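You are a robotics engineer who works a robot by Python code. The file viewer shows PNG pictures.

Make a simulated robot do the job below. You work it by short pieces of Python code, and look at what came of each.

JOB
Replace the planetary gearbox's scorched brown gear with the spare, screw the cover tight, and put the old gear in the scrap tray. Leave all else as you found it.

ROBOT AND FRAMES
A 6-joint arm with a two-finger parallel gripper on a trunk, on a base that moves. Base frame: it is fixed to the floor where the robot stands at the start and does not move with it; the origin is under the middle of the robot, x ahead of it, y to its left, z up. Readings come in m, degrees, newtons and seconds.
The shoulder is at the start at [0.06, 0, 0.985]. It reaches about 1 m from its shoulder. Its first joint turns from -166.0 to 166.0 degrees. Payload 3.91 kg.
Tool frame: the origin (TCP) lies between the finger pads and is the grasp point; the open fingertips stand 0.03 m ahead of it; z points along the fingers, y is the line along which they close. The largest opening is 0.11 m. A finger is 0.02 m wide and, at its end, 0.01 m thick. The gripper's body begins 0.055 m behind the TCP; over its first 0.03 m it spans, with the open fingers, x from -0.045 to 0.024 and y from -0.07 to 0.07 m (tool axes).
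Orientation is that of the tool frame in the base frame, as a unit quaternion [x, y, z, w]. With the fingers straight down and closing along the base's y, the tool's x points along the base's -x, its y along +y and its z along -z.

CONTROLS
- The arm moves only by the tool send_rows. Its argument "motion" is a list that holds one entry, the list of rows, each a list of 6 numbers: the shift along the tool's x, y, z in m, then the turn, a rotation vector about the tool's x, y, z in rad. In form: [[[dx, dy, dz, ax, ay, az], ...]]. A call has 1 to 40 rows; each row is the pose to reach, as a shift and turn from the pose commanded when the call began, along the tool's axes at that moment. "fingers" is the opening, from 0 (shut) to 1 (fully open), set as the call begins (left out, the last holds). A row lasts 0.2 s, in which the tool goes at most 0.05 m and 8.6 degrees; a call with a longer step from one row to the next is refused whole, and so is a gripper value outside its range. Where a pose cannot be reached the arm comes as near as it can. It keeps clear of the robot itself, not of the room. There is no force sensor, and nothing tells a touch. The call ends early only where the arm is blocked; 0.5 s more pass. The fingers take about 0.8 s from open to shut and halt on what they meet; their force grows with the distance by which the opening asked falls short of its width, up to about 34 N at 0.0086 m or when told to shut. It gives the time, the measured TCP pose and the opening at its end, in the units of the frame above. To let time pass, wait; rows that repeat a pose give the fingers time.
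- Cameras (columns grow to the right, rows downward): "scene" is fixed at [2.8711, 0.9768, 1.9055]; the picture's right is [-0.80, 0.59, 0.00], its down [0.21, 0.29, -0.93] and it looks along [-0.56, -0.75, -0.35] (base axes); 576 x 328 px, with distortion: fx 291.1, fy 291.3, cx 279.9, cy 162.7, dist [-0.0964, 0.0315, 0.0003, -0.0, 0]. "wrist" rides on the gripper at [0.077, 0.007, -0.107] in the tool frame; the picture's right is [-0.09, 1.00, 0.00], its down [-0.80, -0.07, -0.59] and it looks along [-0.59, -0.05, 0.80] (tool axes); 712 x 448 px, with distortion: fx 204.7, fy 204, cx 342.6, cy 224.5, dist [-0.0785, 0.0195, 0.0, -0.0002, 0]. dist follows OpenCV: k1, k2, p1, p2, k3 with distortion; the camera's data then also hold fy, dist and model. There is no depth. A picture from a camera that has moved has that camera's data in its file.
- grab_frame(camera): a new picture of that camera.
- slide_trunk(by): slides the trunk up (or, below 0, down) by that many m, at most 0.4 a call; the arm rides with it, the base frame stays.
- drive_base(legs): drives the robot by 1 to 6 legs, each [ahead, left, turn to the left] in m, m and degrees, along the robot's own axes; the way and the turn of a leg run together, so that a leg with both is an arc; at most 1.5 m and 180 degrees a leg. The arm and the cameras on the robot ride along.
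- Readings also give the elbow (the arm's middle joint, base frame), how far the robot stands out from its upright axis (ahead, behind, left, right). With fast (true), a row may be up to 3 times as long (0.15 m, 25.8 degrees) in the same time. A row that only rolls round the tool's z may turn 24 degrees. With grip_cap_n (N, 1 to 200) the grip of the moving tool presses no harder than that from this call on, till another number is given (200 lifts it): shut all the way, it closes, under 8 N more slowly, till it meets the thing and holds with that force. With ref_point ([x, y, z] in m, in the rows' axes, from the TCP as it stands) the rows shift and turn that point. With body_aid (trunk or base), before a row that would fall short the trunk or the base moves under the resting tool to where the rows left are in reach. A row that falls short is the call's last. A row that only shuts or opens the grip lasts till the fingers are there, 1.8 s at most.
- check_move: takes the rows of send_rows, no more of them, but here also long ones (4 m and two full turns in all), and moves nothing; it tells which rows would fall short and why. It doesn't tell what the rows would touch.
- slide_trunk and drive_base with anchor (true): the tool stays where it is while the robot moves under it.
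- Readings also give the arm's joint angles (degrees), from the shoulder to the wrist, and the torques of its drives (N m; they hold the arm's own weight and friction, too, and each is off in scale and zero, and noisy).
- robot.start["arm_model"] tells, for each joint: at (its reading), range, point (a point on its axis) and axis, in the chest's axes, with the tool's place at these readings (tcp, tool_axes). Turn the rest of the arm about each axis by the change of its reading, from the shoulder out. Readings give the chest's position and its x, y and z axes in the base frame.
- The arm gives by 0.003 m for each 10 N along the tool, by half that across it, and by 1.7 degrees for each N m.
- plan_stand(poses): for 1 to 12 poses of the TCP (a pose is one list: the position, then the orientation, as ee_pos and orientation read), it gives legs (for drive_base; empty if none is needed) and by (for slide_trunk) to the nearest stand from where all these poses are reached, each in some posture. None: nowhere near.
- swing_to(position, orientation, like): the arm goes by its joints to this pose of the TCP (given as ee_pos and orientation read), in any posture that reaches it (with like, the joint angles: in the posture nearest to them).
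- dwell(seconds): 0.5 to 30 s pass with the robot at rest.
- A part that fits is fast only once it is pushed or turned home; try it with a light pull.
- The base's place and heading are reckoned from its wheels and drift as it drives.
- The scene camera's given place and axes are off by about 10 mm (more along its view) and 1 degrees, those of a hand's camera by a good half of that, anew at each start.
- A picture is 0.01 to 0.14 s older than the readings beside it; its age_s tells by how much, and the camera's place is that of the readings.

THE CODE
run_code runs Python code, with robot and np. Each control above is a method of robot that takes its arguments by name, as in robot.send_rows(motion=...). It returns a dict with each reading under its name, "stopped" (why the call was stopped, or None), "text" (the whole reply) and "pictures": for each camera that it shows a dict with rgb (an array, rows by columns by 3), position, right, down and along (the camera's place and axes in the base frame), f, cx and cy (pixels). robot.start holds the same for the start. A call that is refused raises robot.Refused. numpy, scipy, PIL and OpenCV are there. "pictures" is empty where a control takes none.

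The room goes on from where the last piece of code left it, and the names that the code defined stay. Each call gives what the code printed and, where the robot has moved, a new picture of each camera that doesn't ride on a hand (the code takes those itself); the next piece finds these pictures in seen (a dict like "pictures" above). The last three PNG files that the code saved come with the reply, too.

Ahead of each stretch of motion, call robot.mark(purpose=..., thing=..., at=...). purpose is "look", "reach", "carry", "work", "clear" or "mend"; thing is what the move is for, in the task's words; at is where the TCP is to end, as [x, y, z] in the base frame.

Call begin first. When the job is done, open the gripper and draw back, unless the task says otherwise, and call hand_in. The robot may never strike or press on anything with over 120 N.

Request:
begin()

```text
The code runs in /workdir/runs/start0.
clock: 0.0
ee_pos: [0.4732, 0.308, 1.0847]
orientation: [0.0, 1.0, -0.001, 0.0]
gripper_width: 0.11
joint angles: [-43.8, 28.3, 0.0, 69.1, 0.0, 82.5, 43.8]
joint torques: [-0.76, -19.24, -0.69, -8.51, -0.95, 0.26, 0.06]
elbow: [0.1793, 0.1108, 1.3844]
trunk travel left (down, up): [-0.4, 0.14]
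robot x, y, heading: [-0.0003, -0.0004, 0.1]
stands out: [0.525, 0.28, 0.405, 0.28]
chest position: [0.0003, 0.0011, 0.9852]
chest axes: [[1.0, 0.0, -0.0007], [0.0, 1.0, -0.001], [0.0007, 0.001, 1.0]]
at 0 s; pictures: scene
```

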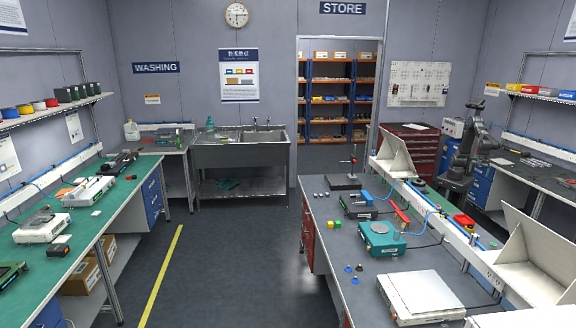

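```python
from PIL import Image
import cv2, json
print({k:(v if k not in('pictures',) else None) for k,v in robot.start.items()})
s=robot.grab_frame(camera="scene"); w=robot.grab_frame(camera="wrist")
print(w['text'])
def save(p,name,sc=2,crop=None):
    a=p['rgb'] if isinstance(p,dict) else p
    if crop: a=a[crop[1]:crop[3],crop[0]:crop[2]]
    a=cv2.resize(np.ascontiguousarray(a),None,fx=sc,fy=sc,interpolation=cv2.INTER_CUBIC)
    Image.fromarray(a).save(name)
S0=s['pictures']['scene'];W0=w['pictures']['wrist']
save(S0,'s.png',3);save(W0,'w.png',2)
print({k:v for k,v in W0.items() if k!='rgb'})
```

```text
{'stopped': None, 'text': 'clock: 0.0\nee_pos: [0.4732, 0.308, 1.0847]\norientation: [0.0, 1.0, -0.001, 0.0]\ngripper_width: 0.11\njoint angles: [-43.8, 28.3, 0.0, 69.1, 0.0, 82.5, 43.8]\njoint torques: [-0.76, -19.24, -0.69, -8.51, -0.95, 0.26, 0.06]\nelbow: [0.1793, 0.1108, 1.3844]\ntrunk travel left (down, up): [-0.4, 0.14]\nrobot x, y, heading: [-0.0003, -0.0004, 0.1]\nstands out: [0.525, 0.28, 0.405, 0.28]\nchest position: [0.0003, 0.0011, 0.9852]\nchest axes: [[1.0, 0.0, -0.0007], [0.0, 1.0, -0.001], [0.0007, 0.001, 1.0]]', 'clock': 0.0, 'ee_pos': [0.4732, 0.308, 1.0847], 'orientation': [0.0, 1.0, -0.001, 0.0], 'gripper_width': 0.11, 'joint angles': [-43.8, 28.3, 0.0, 69.1, 0.0, 82.5, 43.8], 'joint torques': [-0.76, -19.24, -0.69, -8.51, -0.95, 0.26, 0.06], 'elbow': [0.1793, 0.1108, 1.3844], 'trunk travel left (down, up)': [-0.4, 0.14], 'robot x, y, heading': [-0.0003, -0.0004, 0.1], 'stands out': [0.525, 0.28, 0.405, 0.28], 'chest position': [0.0003, 0.0011, 0.9852], 'chest axes': [[1.0, 0.0, -0.0007], [0.0, 1.0, -0.001], [0.0007, 0.001, 1.0]], 'pictures': None, 'arm_model': {'at': [-43.81, 28.34, 0.0, 69.12, 0.0, 82.53, 43.81], 'range': [[-164.0, 164.0], [-84.0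, 118.0], [0.0, 0.0], [2.0, 152.0], [-164.0, 164.0], [-115.0, 115.0], [-172.0, 172.0]], 'point': [[0.0594, -0.0008, -0.1798], [0.0593, -0.001, 0.0002], [0.1034, 0.0412, 0.1138], [0.1746, 0.1094, 0.4025], [0.2524, 0.184, 0.3381], [0.4726, 0.3051, 0.3066], [0.4727, 0.3052, 0.2366]], 'axis': [[0.0007, 0.001, -1.0], [-0.6922, 0.7217, 0.0003], [0.0, 0.0, 0.0], [-0.6922, 0.7217, 0.0003], [0.7156, 0.6865, -0.1287], [-0.6923, 0.7217, 0.0002], [0.0008, 0.001, -1.0]], 'slides': [False, False, False, False, False, False, False], 'tcp': [0.4728, 0.3053, 0.1016], 'tool_axes': [[-1.0, 0.0, -0.0008], [0.0, 1.0, 0.001], [0.0008, 0.001, -1.0]]}}
taken
{'position': array([0.3966, 0.3149, 1.1905]), 'right': array([ 0.0878,  0.9961, -0.0013]), 'down': array([ 0.8016, -0.0698,  0.5938]), 'along': array([ 0.5914, -0.0532, -0.8046]), 'f': 204.7, 'cx': 342.6, 'cy': 224.5, 'fy': 204.0, 'dist': array([-0.0785,  0.0195,  0.    , -0.0002,  0.    ]), 'model': 'radial', 'age_s': 0.041}
at 0 s; pictures: s.png, w.png
```

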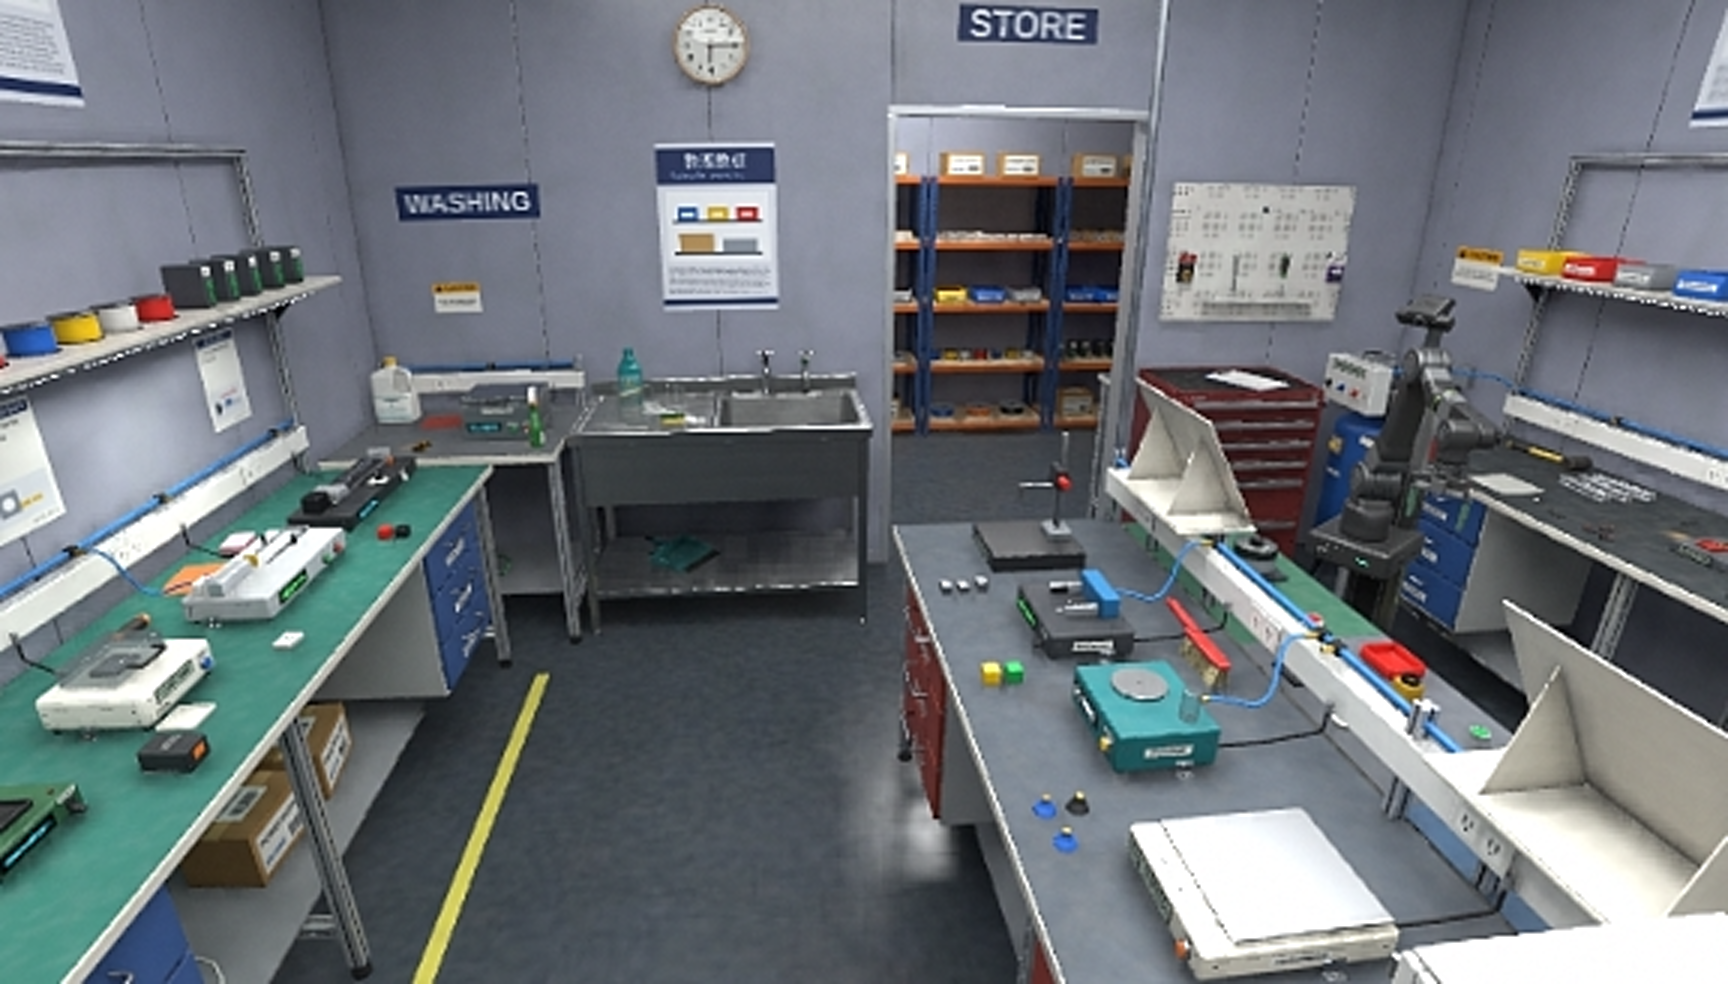

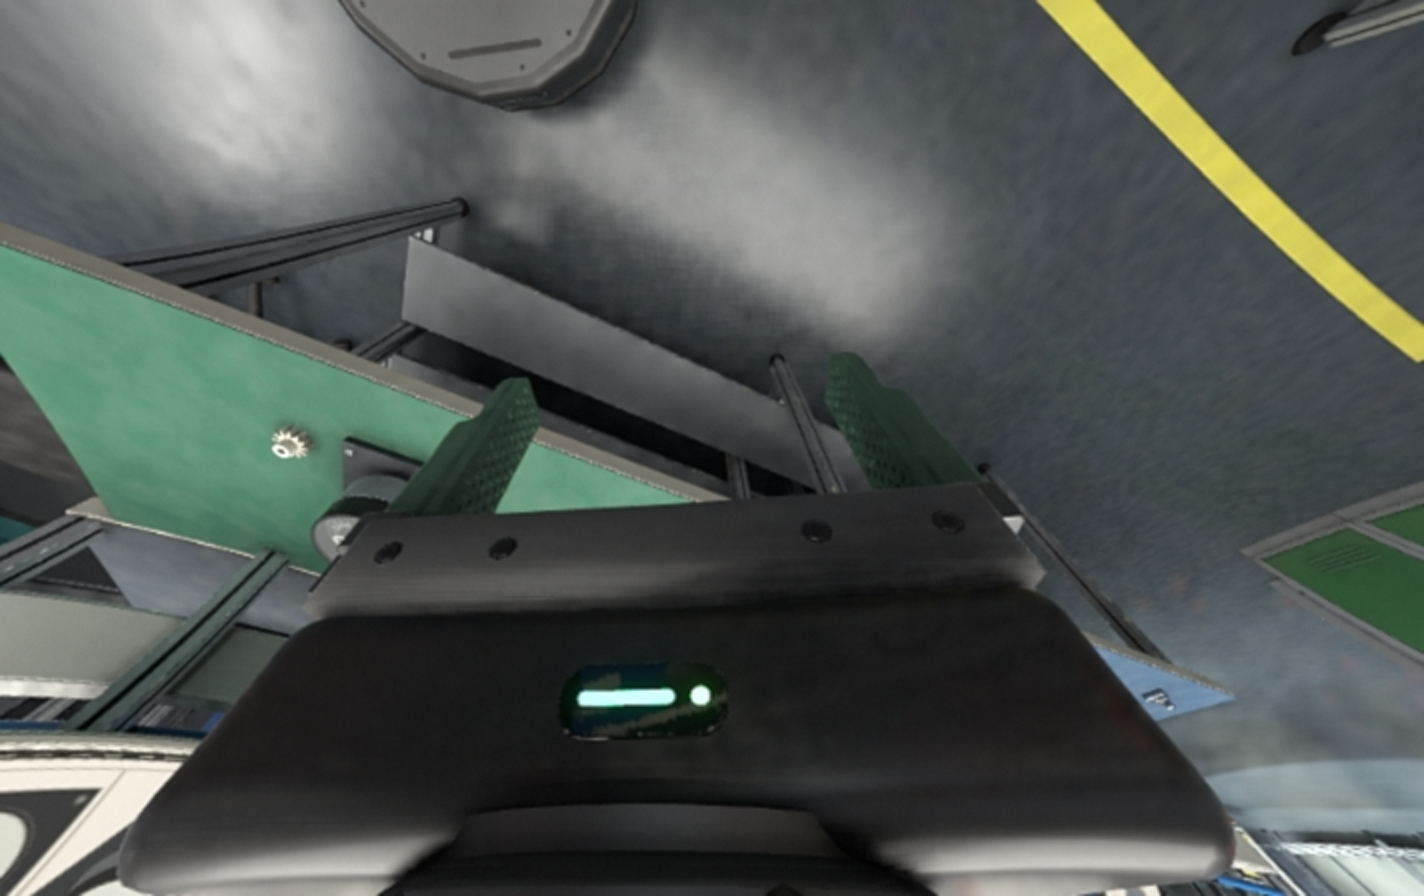

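```python
from scipy.spatial.transform import Rotation as Rot
def ray(p,u,v):
    K=np.array([[p['f'],0,p['cx']],[0,p.get('fy',p['f']),p['cy']],[0,0,1.]])
    n=cv2.undistortPointsIter(np.array([[[u,v]]],float),K,np.array(p['dist'],float),None,None,(cv2.TERM_CRITERIA_COUNT|cv2.TERM_CRITERIA_EPS,100,1e-9))[0,0]
    d=n[0]*np.array(p['right'])+n[1]*np.array(p['down'])+np.array(p['along'])
    return np.array(p['position']),d/np.linalg.norm(d)
def hit(p,u,v,z):
    o,d=ray(p,u,v); return o+d*(z-o[2])/d[2]
def proj(p,X):
    X=np.atleast_2d(np.array(X,float))-p['position']
    c=np.stack([X@p['right'],X@p['down'],X@p['along']],1)
    K=np.array([[p['f'],0,p['cx']],[0,p.get('fy',p['f']),p['cy']],[0,0,1.]])
    return cv2.projectPoints(c,np.zeros(3),np.zeros(3),K,np.array(p['dist'],float))[0][:,0]
def tri(obs):
    A=np.zeros((3,3));b=np.zeros(3)
    rs=[ray(*o) for o in obs]
    for o,d in rs:
        M=np.eye(3)-np.outer(d,d);A+=M;b+=M@o
    X=np.linalg.solve(A,b)
    return X,[np.linalg.norm(np.cross(X-o,d)) for o,d in rs]
save(S0,'s.png',8,(360,130,520,270)); save(W0,'w.png',5,(0,100,300,330))
for z in (.7,.75,.8,.85,.9):
    print(z,'gear',hit(W0,145,221,z),'box',hit(W0,172,265,z+.06),'edge',hit(W0,0,120,z),hit(W0,350,250,z), 'scene',hit(S0,418,183,z+.05), hit(S0,464,220,z))
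```

```text
0.7 gear [ 0.68974008 -0.33304905  0.7       ] box [ 0.82879964 -0.2821367   0.76      ] edge [ 0.4003083  -0.45487068  0.7       ] [0.86331845 0.29752148 0.7       ] scene [ 0.31989876 -0.23776105  0.75      ] [0.57185792 0.30998074 0.7       ]
0.75 gear [ 0.65985832 -0.26699919  0.75      ] box [ 0.77860224 -0.21279446  0.81      ] edge [ 0.39993029 -0.37640272  0.75      ] [0.81574267 0.29929299 0.75      ] scene [ 0.43029258 -0.1852054   0.8       ] [0.66722258 0.33763811 0.75      ]
0.8 gear [ 0.62997656 -0.20094934  0.8       ] box [ 0.72840484 -0.14345222  0.86      ] edge [ 0.39955228 -0.29793476  0.8       ] [0.76816688 0.3010645  0.8       ] scene [ 0.54068641 -0.13264975  0.85      ] [0.76258725 0.36529549 0.8       ]
0.85 gear [ 0.6000948  -0.13489949  0.85      ] box [ 0.67820743 -0.07410998  0.91      ] edge [ 0.39917426 -0.2194668   0.85      ] [0.7205911  0.30283601 0.85      ] scene [ 0.65108023 -0.0800941   0.9       ] [0.85795191 0.39295286 0.85      ]
0.9 gear [ 0.57021304 -0.06884964  0.9       ] box [ 0.62801003 -0.00476773  0.96      ] edge [ 0.39879625 -0.14099884  0.9       ] [0.67301531 0.30460752 0.9       ] scene [ 0.76147405 -0.02753845  0.95      ] [0.95331658 0.42061023 0.9       ]
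at 0 s; pictures: s.png, w.png
```

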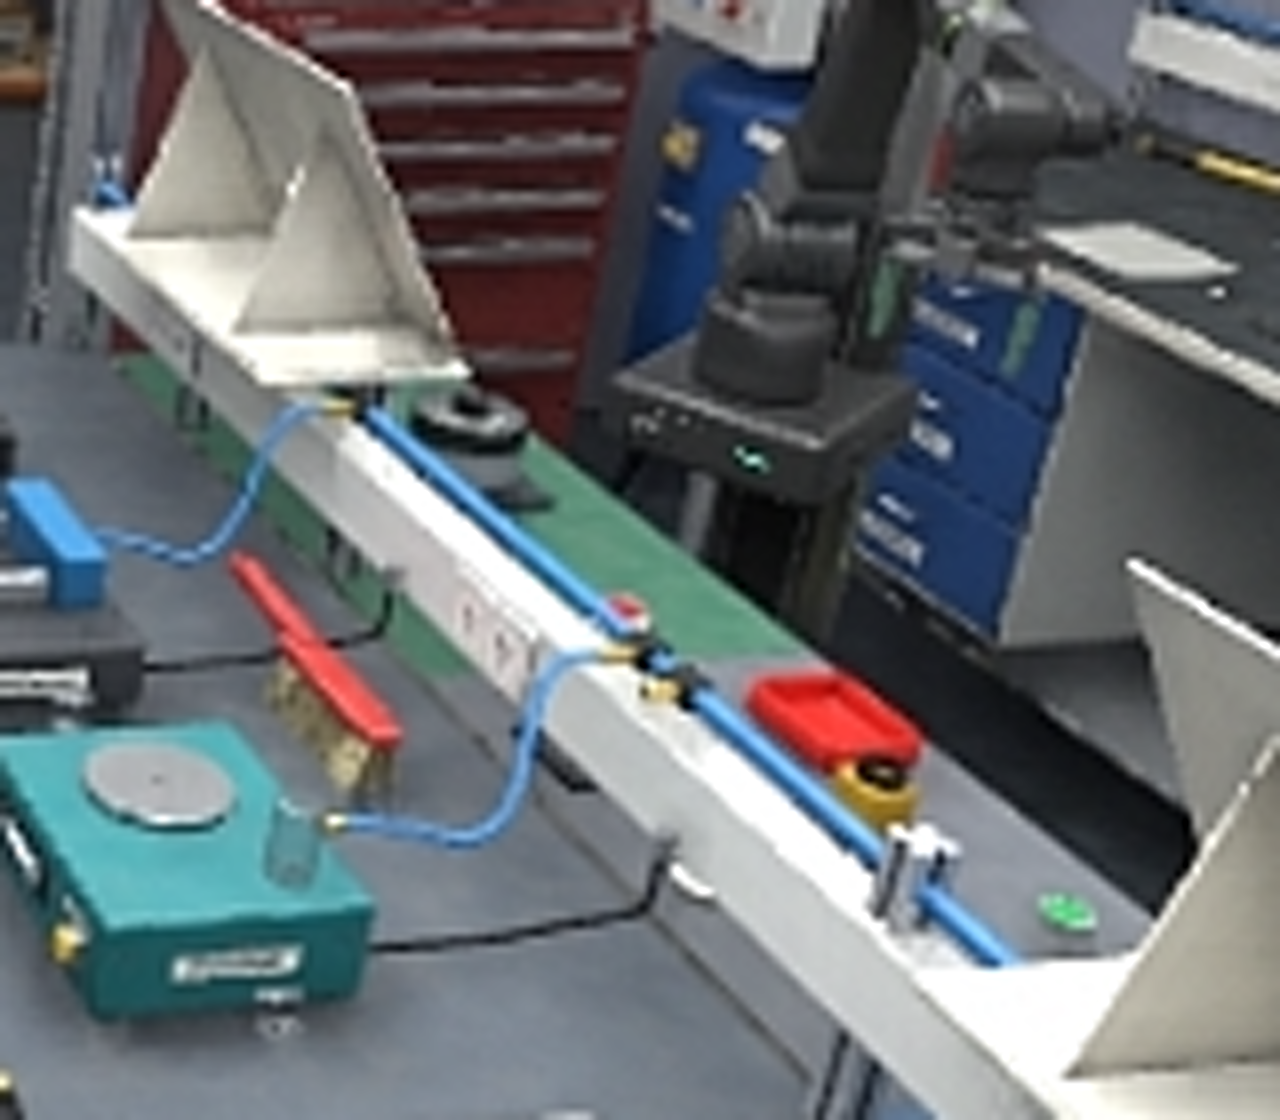

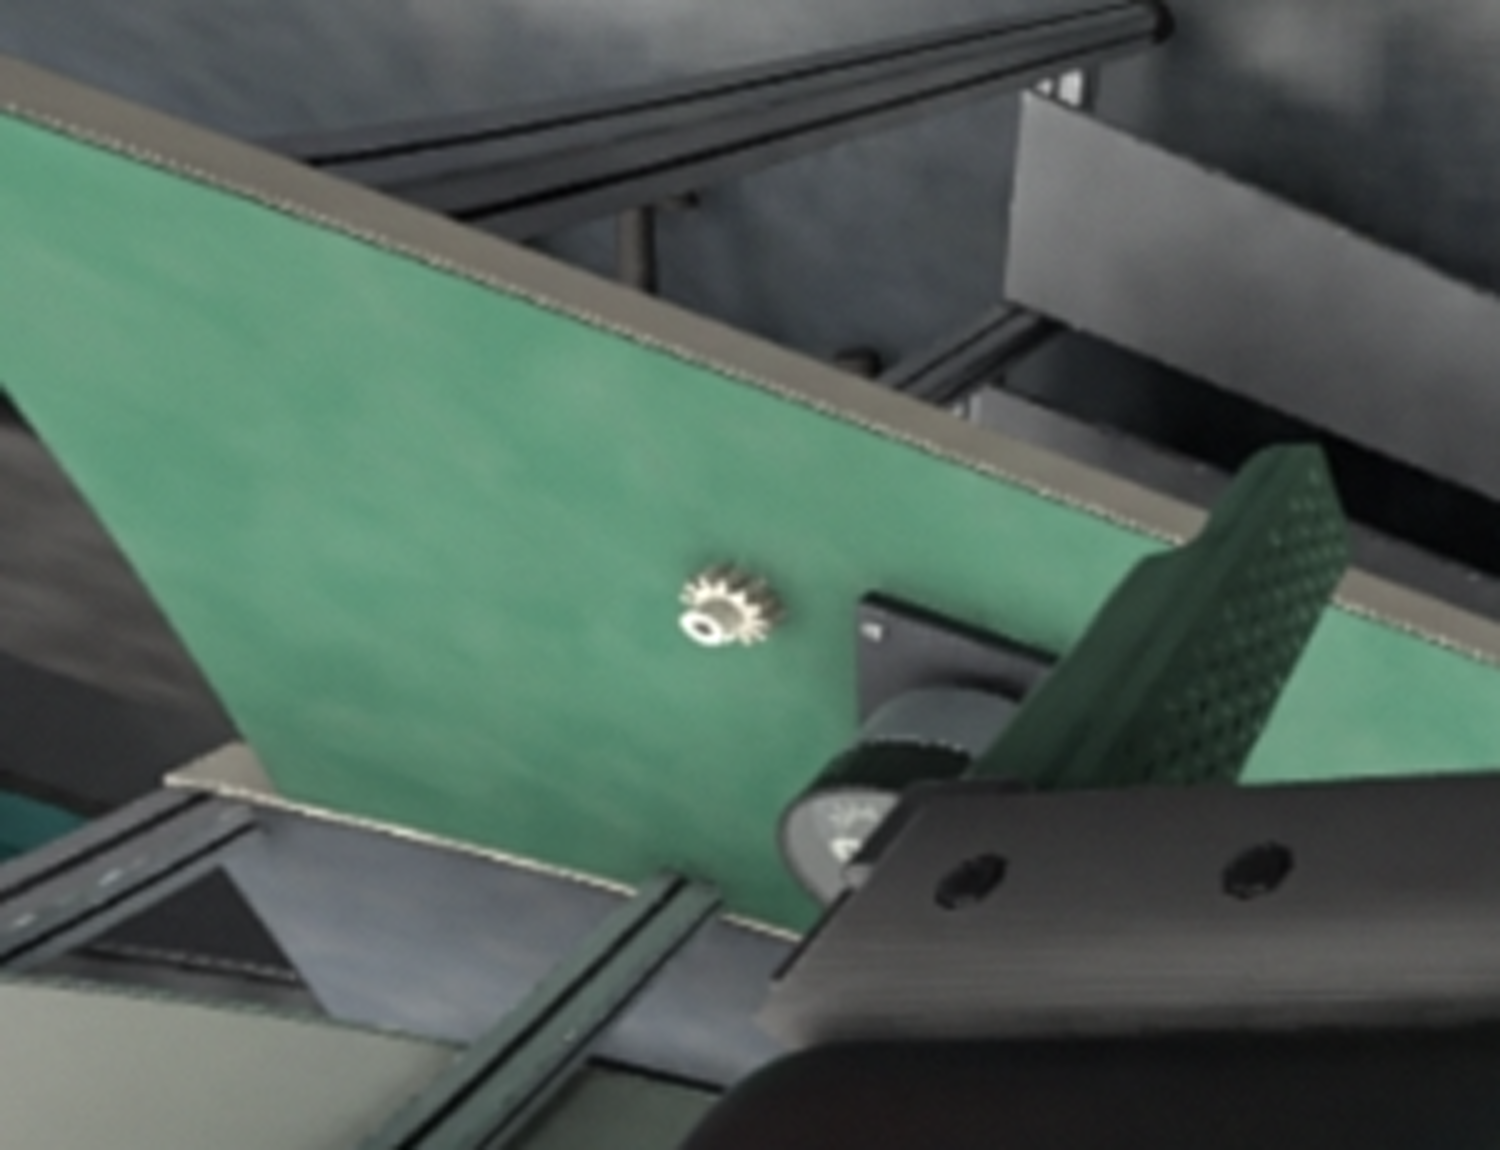

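```python
print(tri([(S0,418.7,181.9),(W0,178,270)]))
for z in (.80,.83,.86,.89,.92):
    a,b=hit(W0,2,122,z),hit(W0,340,247,z); d=(b-a)/np.linalg.norm(b-a); n=np.array([d[1],-d[0],0])
    print(z,np.degrees(np.arctan2(d[1],d[0])),a@n,[round(hit(S0,360+u/8,130+v/8,z)@n,3) for u,v in ((540,440),(800,640),(1140,915))], 'tray',hit(S0,464,220,z+.02).round(3),'red',hit(S0,438.3,206,z+.02).round(3),'back',hit(W0,33,256,z)@n,hit(W0,160,287,z)@n)
save(S0,'s.png',14,(400,165,500,255))
```

```text
(array([ 0.68340648, -0.05833865,  0.92304102]), [np.float64(0.0037709459387858376), np.float64(0.0037709459387860276)])
0.8 58.45239291274315 0.49922246325895087 [np.float64(0.398), np.float64(0.393), np.float64(0.402)] tray [0.801 0.376 0.82 ] red [0.748 0.16  0.82 ] back 0.9370697906159675 0.9342723028069921
0.83 58.452392912743136 0.47417799406239036 [np.float64(0.439), np.float64(0.435), np.float64(0.443)] tray [0.858 0.393 0.85 ] red [0.806 0.183 0.85 ] back 0.8783878826979974 0.8758053107258189
0.86 58.452392912743136 0.4491335248658296 [np.float64(0.481), np.float64(0.477), np.float64(0.485)] tray [0.915 0.41  0.88 ] red [0.865 0.205 0.88 ] back 0.8197059747800269 0.8173383186446456
0.89 58.452392912743136 0.42408905566926897 [np.float64(0.523), np.float64(0.519), np.float64(0.527)] tray [0.972 0.426 0.91 ] red [0.924 0.228 0.91 ] back 0.7610240668620564 0.7588713265634722
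0.92 58.45239291274315 0.39904458647270835 [np.float64(0.565), np.float64(0.561), np.float64(0.568)] tray [1.03  0.443 0.94 ] red [0.982 0.25  0.94 ] back 0.7023421589440859 0.700404334482299
at 0 s; pictures: s.png
```

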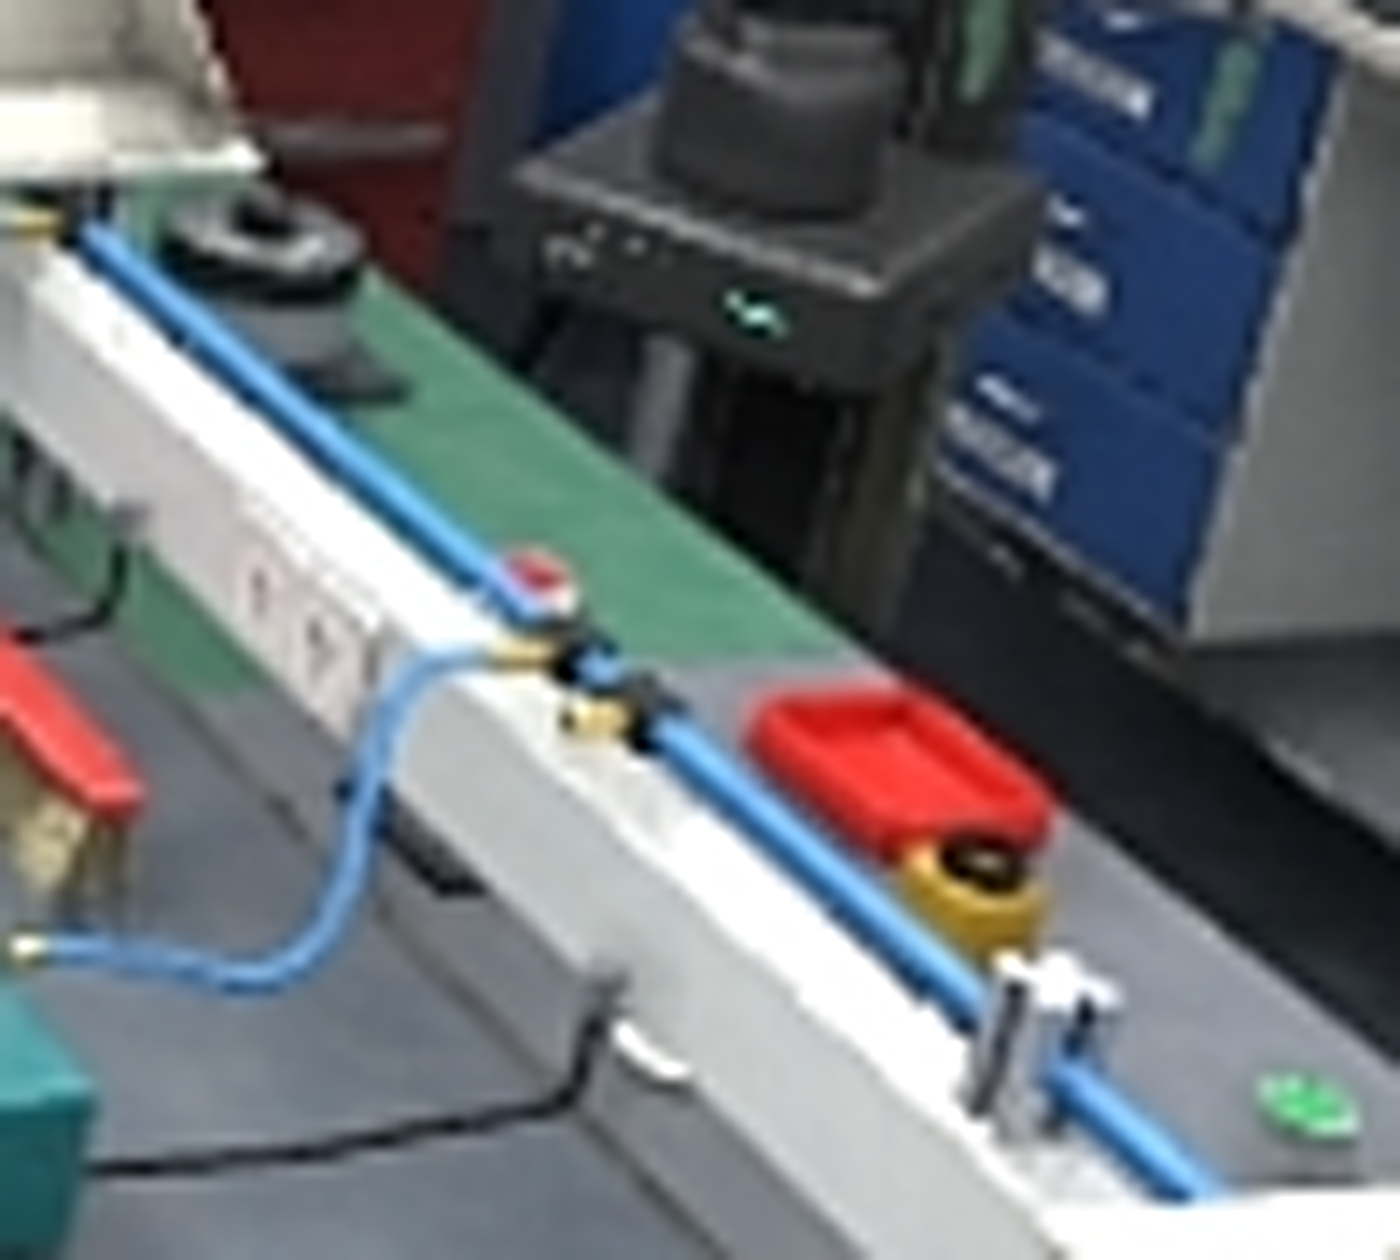

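```python
from scipy.spatial.transform import Slerp
RD=Rot.from_quat([0,1,0,0])
def Ry(yaw,tilt=0): return Rot.from_euler('z',yaw,degrees=True)*RD*Rot.from_euler('y',tilt,degrees=True)
class St: pass
st=St(); st.p=np.array(robot.start['ee_pos']); st.R=Rot.from_quat(robot.start['orientation']); st.last=robot.start
def yaw_of(R):
    x=R.apply([-1,0,0]); return np.degrees(np.arctan2(x[1],x[0]))
def rel(poses):
    return [list(map(float,st.R.inv().apply(p-st.p)))+list(map(float,(st.R.inv()*R).as_rotvec())) for p,R in poses]
def report(r):
    R=Rot.from_quat(r['orientation'])
    print('t',r['clock'],'pos',r['ee_pos'],'err',(np.array(r['ee_pos'])-st.p).round(4),'yaw %.1f'%yaw_of(R),'rerr',np.degrees((R*st.R.inv()).as_rotvec()).round(2),'w',r['gripper_width'],'stop',r['stopped'])
    print('   q',r['joint angles'],'tau',r['joint torques'])
def send(poses,**kw):
    r=robot.send_rows(motion=[rel(poses)],**kw)
    st.p,st.R=np.array(poses[-1][0]),poses[-1][1]; st.last=r
    report(r)
    if r['stopped']: print(r['text'])
    return r
def seg(p0,R0,p1,R1,v=0.04,a=7.5,ease=True,n=None):
    p0=np.array(p0,float);p1=np.array(p1,float)
    rv=(R0.inv()*R1).as_rotvec()
    k=1.3 if ease else 1
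    if n is None: n=max(1,int(np.ceil(k*max(np.linalg.norm(p1-p0)/v,np.degrees(np.linalg.norm(rv))/a))))
    out=[]
    for i in range(1,n+1):
        t=i/n
        if ease: t=0.45*t+0.55*(3*t*t-2*t**3)
        out.append((p0+(p1-p0)*t,R0*Rot.from_rotvec(rv*t)))
    return out
def path(*wps):
    p,R=st.p,st.R; out=[]
    for w in wps:
        kw=w[2] if len(w)>2 else {}
        R1=w[1] if w[1] is not None else R
        out+=seg(p,R,w[0],R1,**kw); p,R=np.array(w[0],float),R1
    return out
def wrist(name='w.png',sc=2,crop=None):
    r=robot.grab_frame(camera='wrist'); p=r['pictures']['wrist']; p['ee']=np.array(st.last['ee_pos']); p['R']=Rot.from_quat(st.last['orientation'])
    if name: save(p,name,sc,crop)
    return p
for z in (1.0,1.05,1.1,1.15): print(z,hit(S0,418.5,176.5,z).round(3),hit(S0,418.5,176.5,z)@n)
robot.mark(purpose='look',thing='planetary gearbox',at=[0.66,-0.03,1.10])
r=send(path(([0.66,-0.03,1.10],Ry(-31))))
W1=wrist()
```

```text
1.0 [ 0.751 -0.038  1.   ] 0.6602422252189065
1.05 [0.868 0.018 1.05 ] 0.7306705625764344
1.1 [0.985 0.074 1.1  ] 0.801098899933963
1.15 [1.103 0.13  1.15 ] 0.8715272372914906
t 3.1 pos [0.6601, -0.0293, 1.0998] err [ 0.0001  0.0007 -0.0002] yaw -30.9 rerr [0.2  0.3  0.15] w 0.11 stop None
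   q [-3.2, 39.5, 0.0, 49.3, 0.3, 91.3, 34.1] tau [-1.01, -22.64, -1.37, -8.7, -1.14, 0.23, 0.12]
at 3 s; pictures: scene, w.png
```

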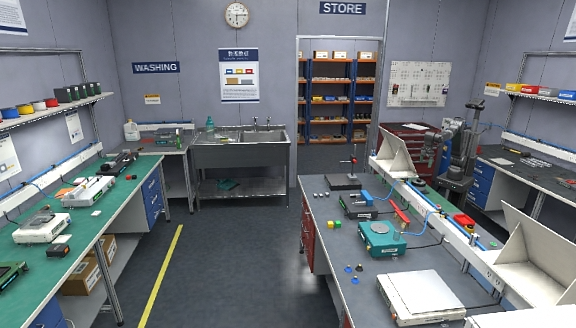

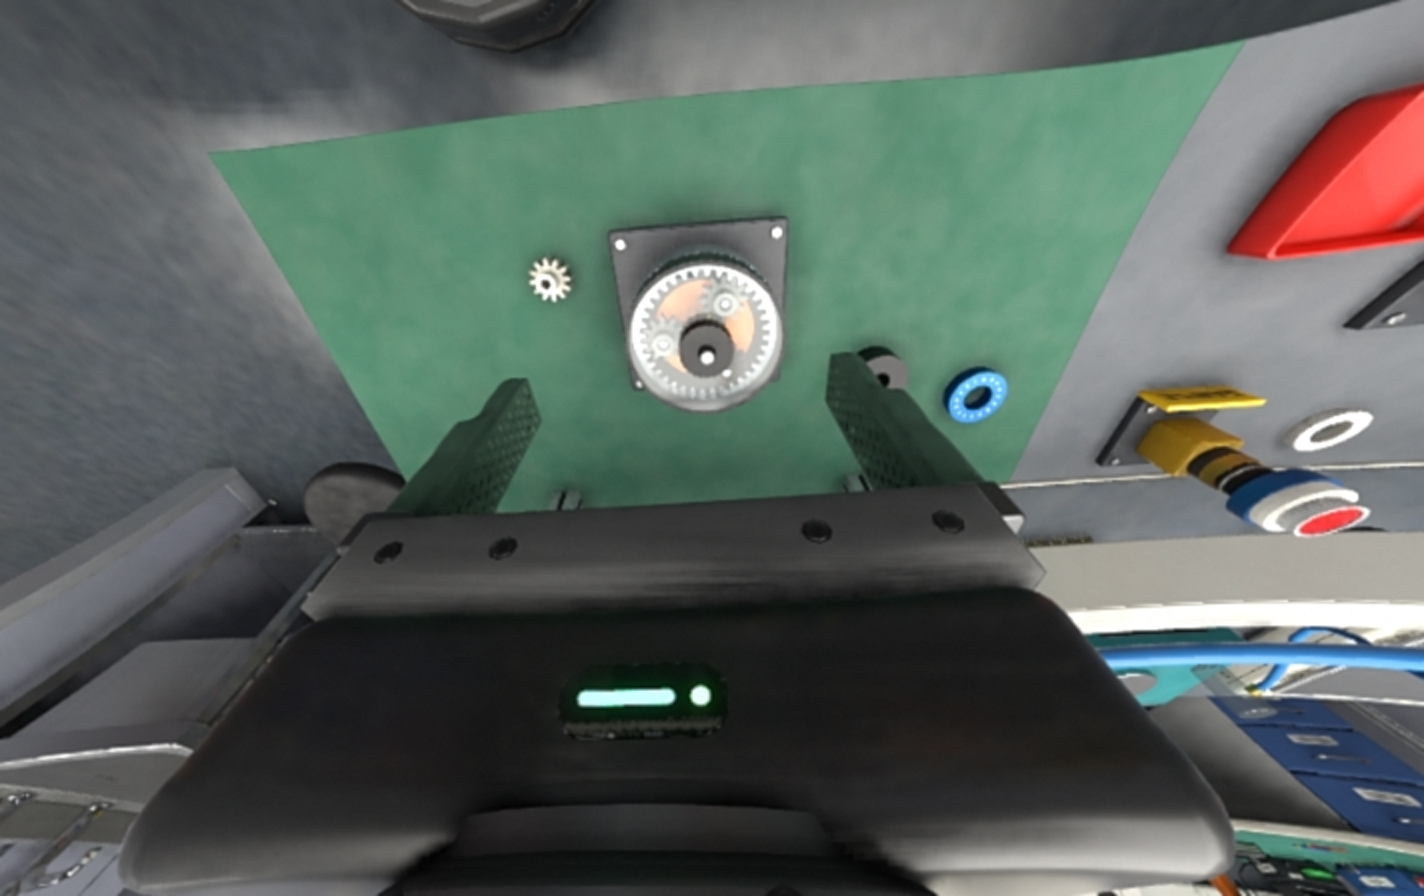

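```python
save(W1,'a.png',9,(250,95,410,215)); save(W1,'b.png',5,(480,20,712,280)); save(seen['scene'],'s.png',10,(380,110,500,240))
print('spare hub',tri([(W0,703/5,100+627/5),(W1,272.7,142)]))
print('plate corner bolt',tri([(W0,873/5,100+632/5),(W1,310,122)]))
print('plate corner',tri([(W0,862/5,100+598/5),(W1,305,116)]))
print('table corner',tri([(W0,0,100+380/5),(W1,105,77)]))
```

```text
spare hub (array([ 0.59741433, -0.12252581,  0.87205342]), [np.float64(0.0011590049562594487), np.float64(0.0011590049562593546)])
plate corner bolt (array([ 0.61111809, -0.05706575,  0.86462285]), [np.float64(0.0007691849070293397), np.float64(0.0007691849070293963)])
plate corner (array([ 0.59948411, -0.05973218,  0.85678325]), [np.float64(0.0016396661463196317), np.float64(0.0016396661463194036)])
table corner (array([ 0.45212651, -0.1756452 ,  0.94338882]), [np.float64(0.014112187182783661), np.float64(0.014112187182783734)])
at 3 s; pictures: a.png, b.png, s.png
```

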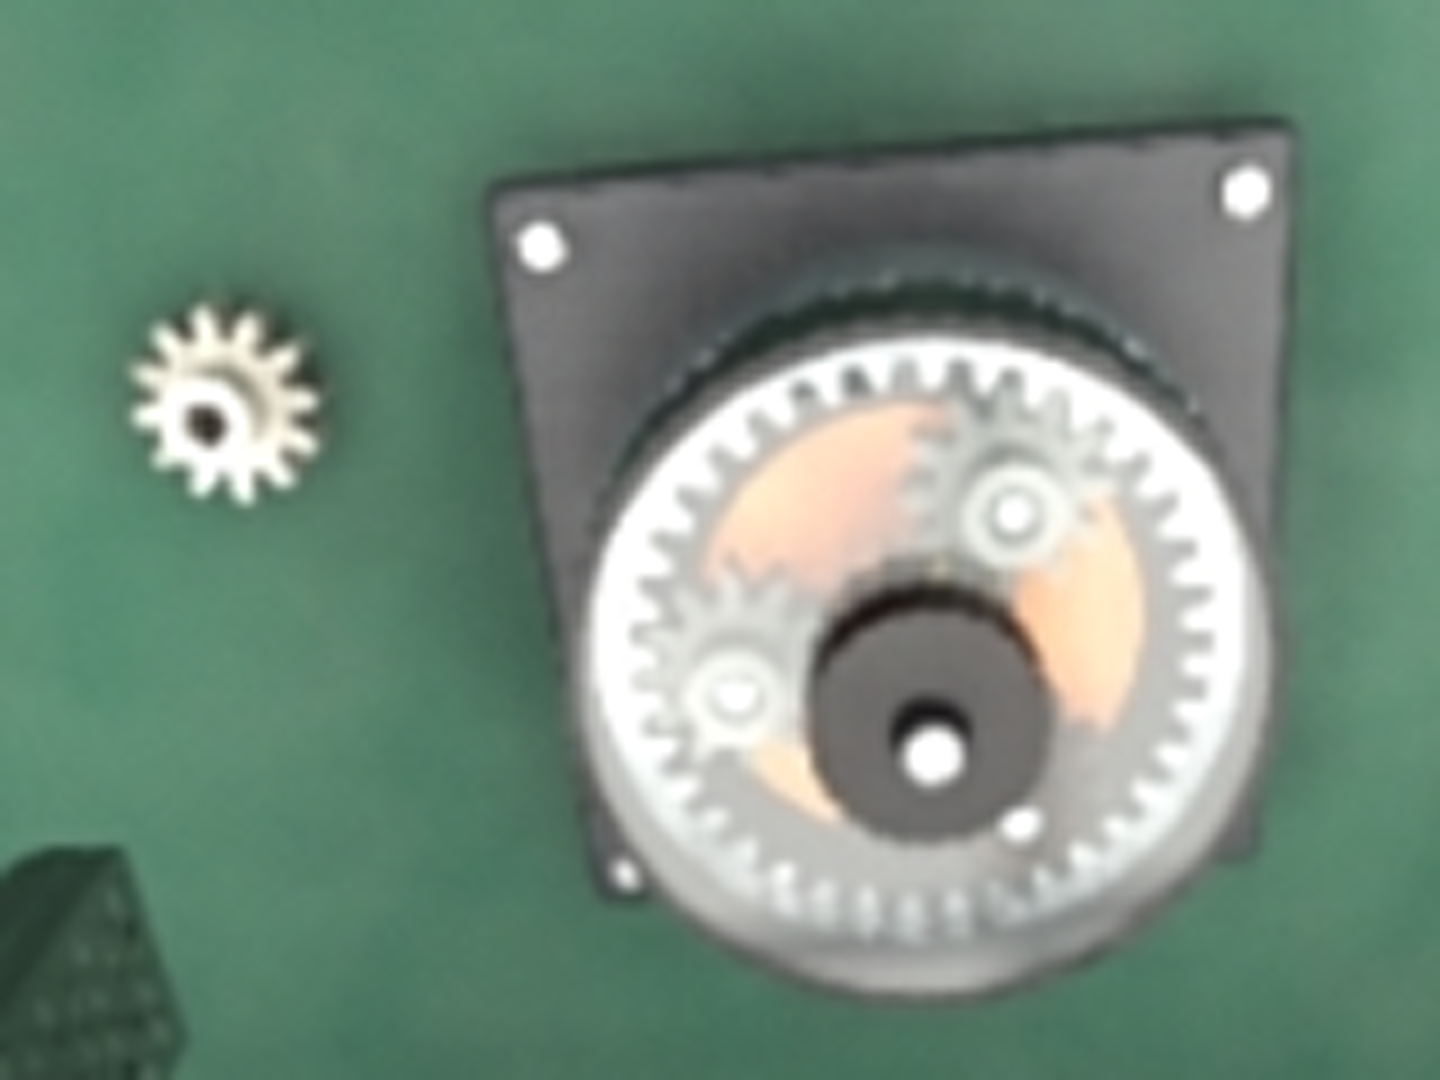

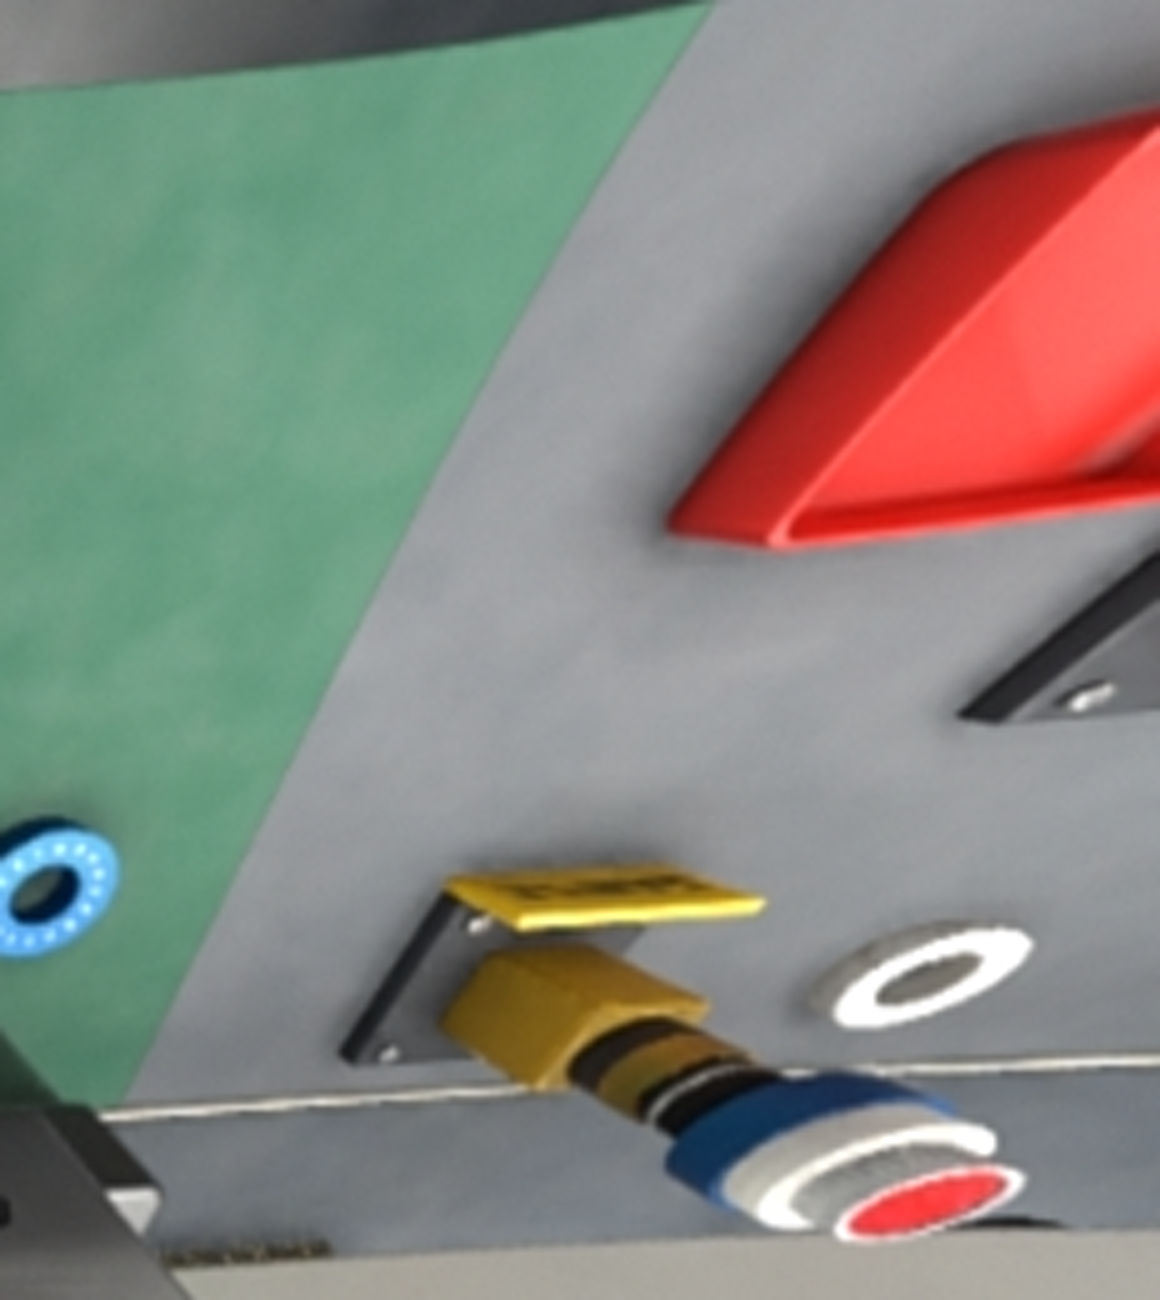

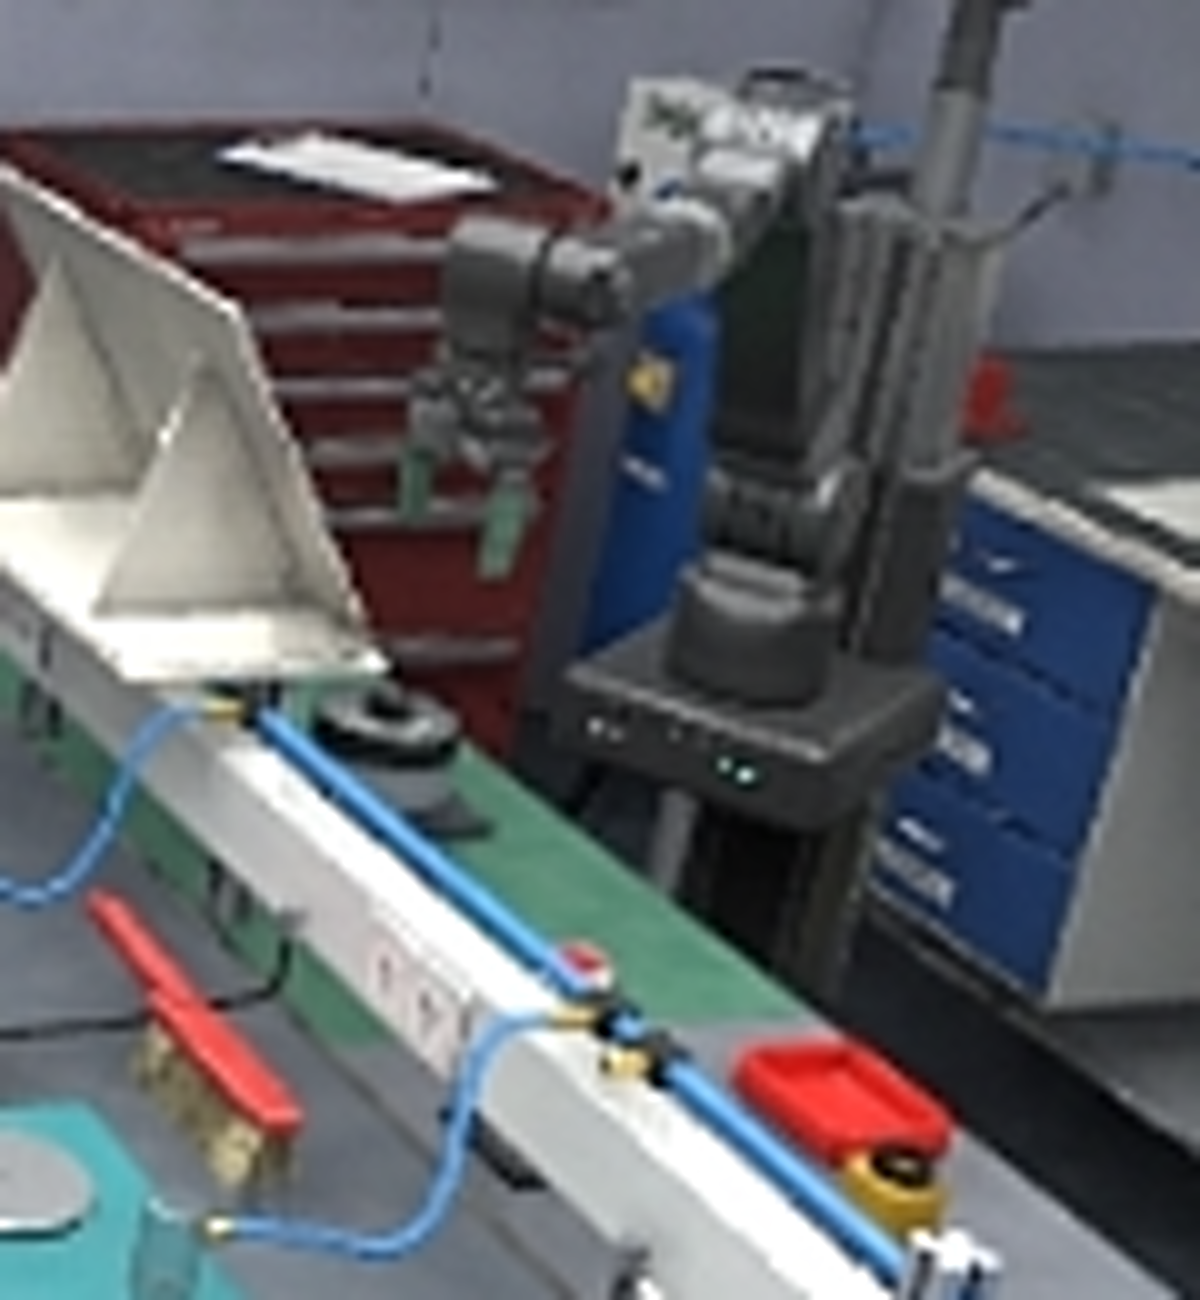

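```python
def A(u,v,x0=250,y0=95,sc=9): return (x0+(u+.5)/sc-.5,y0+(v+.5)/sc-.5)
b=[hit(W1,*A(*uv),0.86) for uv in ((540,246),(1247,191),(625,875))]
print(np.round(b,4),np.linalg.norm(b[0]-b[1]),np.linalg.norm(b[0]-b[2])); c=(b[1]+b[2])/2; print('centre',c)
o,dd=ray(W1,*A(932,752)); t=((c-o)[:2]@dd[:2])/(dd[:2]@dd[:2]); print('shaft top',o+t*dd)
for nm,pts in dict(boss=[(810,720),(1055,720),(930,607),(930,843)],cover=[(580,660),(1274,660),(925,315),(930,1000)],ring=[(592,630),(1245,630),(925,338)]).items():
    for z in (.92,.93,.94,.95,.96):
        P=np.array([hit(W1,*A(*uv),z) for uv in pts]); print(nm,z,np.linalg.norm((P-c)[:,:2],axis=1).round(4))
print('spare',[hit(W1,*A(*uv),.86).round(4) for uv in ((128,375),(322,440))])
print('tray',[hit(W1,480+u/5,20+v/5,z).round(3) for u,v,z in ((670,525,.85),(775,545,.88),(1000,150,.85))])
print('disc',hit(W1,441,186,.86),'blue',hit(W1,488,198,.86))
```

```text
[[ 0.6114 -0.0581  0.86  ]
 [ 0.6751  0.0452  0.86  ]
 [ 0.714  -0.1237  0.86  ]] 0.12133109929563461 0.12175905237972552
centre [ 0.69453307 -0.03921662  0.86      ]
shaft top [ 0.69509414 -0.03818207  0.94872547]
boss 0.92 [0.0185 0.0237 0.0125 0.0289]
boss 0.93 [0.0173 0.0216 0.0159 0.024 ]
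boss 0.94 [0.0171 0.0203 0.0193 0.0191]
boss 0.95 [0.0178 0.0198 0.0227 0.0142]
boss 0.96 [0.0194 0.0203 0.0261 0.0093]
cover 0.92 [0.0543 0.0576 0.0561 0.06  ]
cover 0.93 [0.0532 0.0555 0.058  0.0541]
cover 0.94 [0.0525 0.0537 0.0599 0.0481]
cover 0.95 [0.052  0.0522 0.0618 0.0421]
cover 0.96 [0.0519 0.0511 0.0637 0.0361]
ring 0.92 [0.0526 0.0529 0.0529]
ring 0.93 [0.052  0.0514 0.0549]
ring 0.94 [0.0516 0.0502 0.0569]
ring 0.95 [0.0516 0.0493 0.0589]
ring 0.96 [0.0518 0.0488 0.061 ]
spare [array([ 0.5832, -0.1317,  0.86  ]), array([ 0.6126, -0.1117,  0.86  ])]
tray [array([0.908, 0.355, 0.85 ]), array([0.907, 0.352, 0.88 ]), array([0.838, 0.403, 0.85 ])]
disc [0.8373444 0.0688922 0.86     ] blue [0.91794431 0.13855037 0.86      ]
at 3 s; pictures: none, as the robot has not moved
```

```python
robot.mark(purpose='reach',thing='gearbox cover',at=[0.695,-0.039,0.96])
r=send(path(([0.69,-0.039,1.035],Ry(-95))))
W2=wrist('w2.png')
save(W2,'a.png',6,(230,70,470,260))
```

```text
t 6.7 pos [0.6905, -0.0417, 1.035] err [ 0.0005 -0.0027  0.    ] yaw -95.2 rerr [ 0.25  0.23 -0.19] w 0.11 stop None
   q [-2.2, 45.7, 0.0, 49.2, 0.1, 85.3, 97.3] tau [-1.38, -25.65, -0.91, -8.36, -1.01, 0.19, 0.05]
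at 7 s; pictures: scene, w2.png, a.png
```

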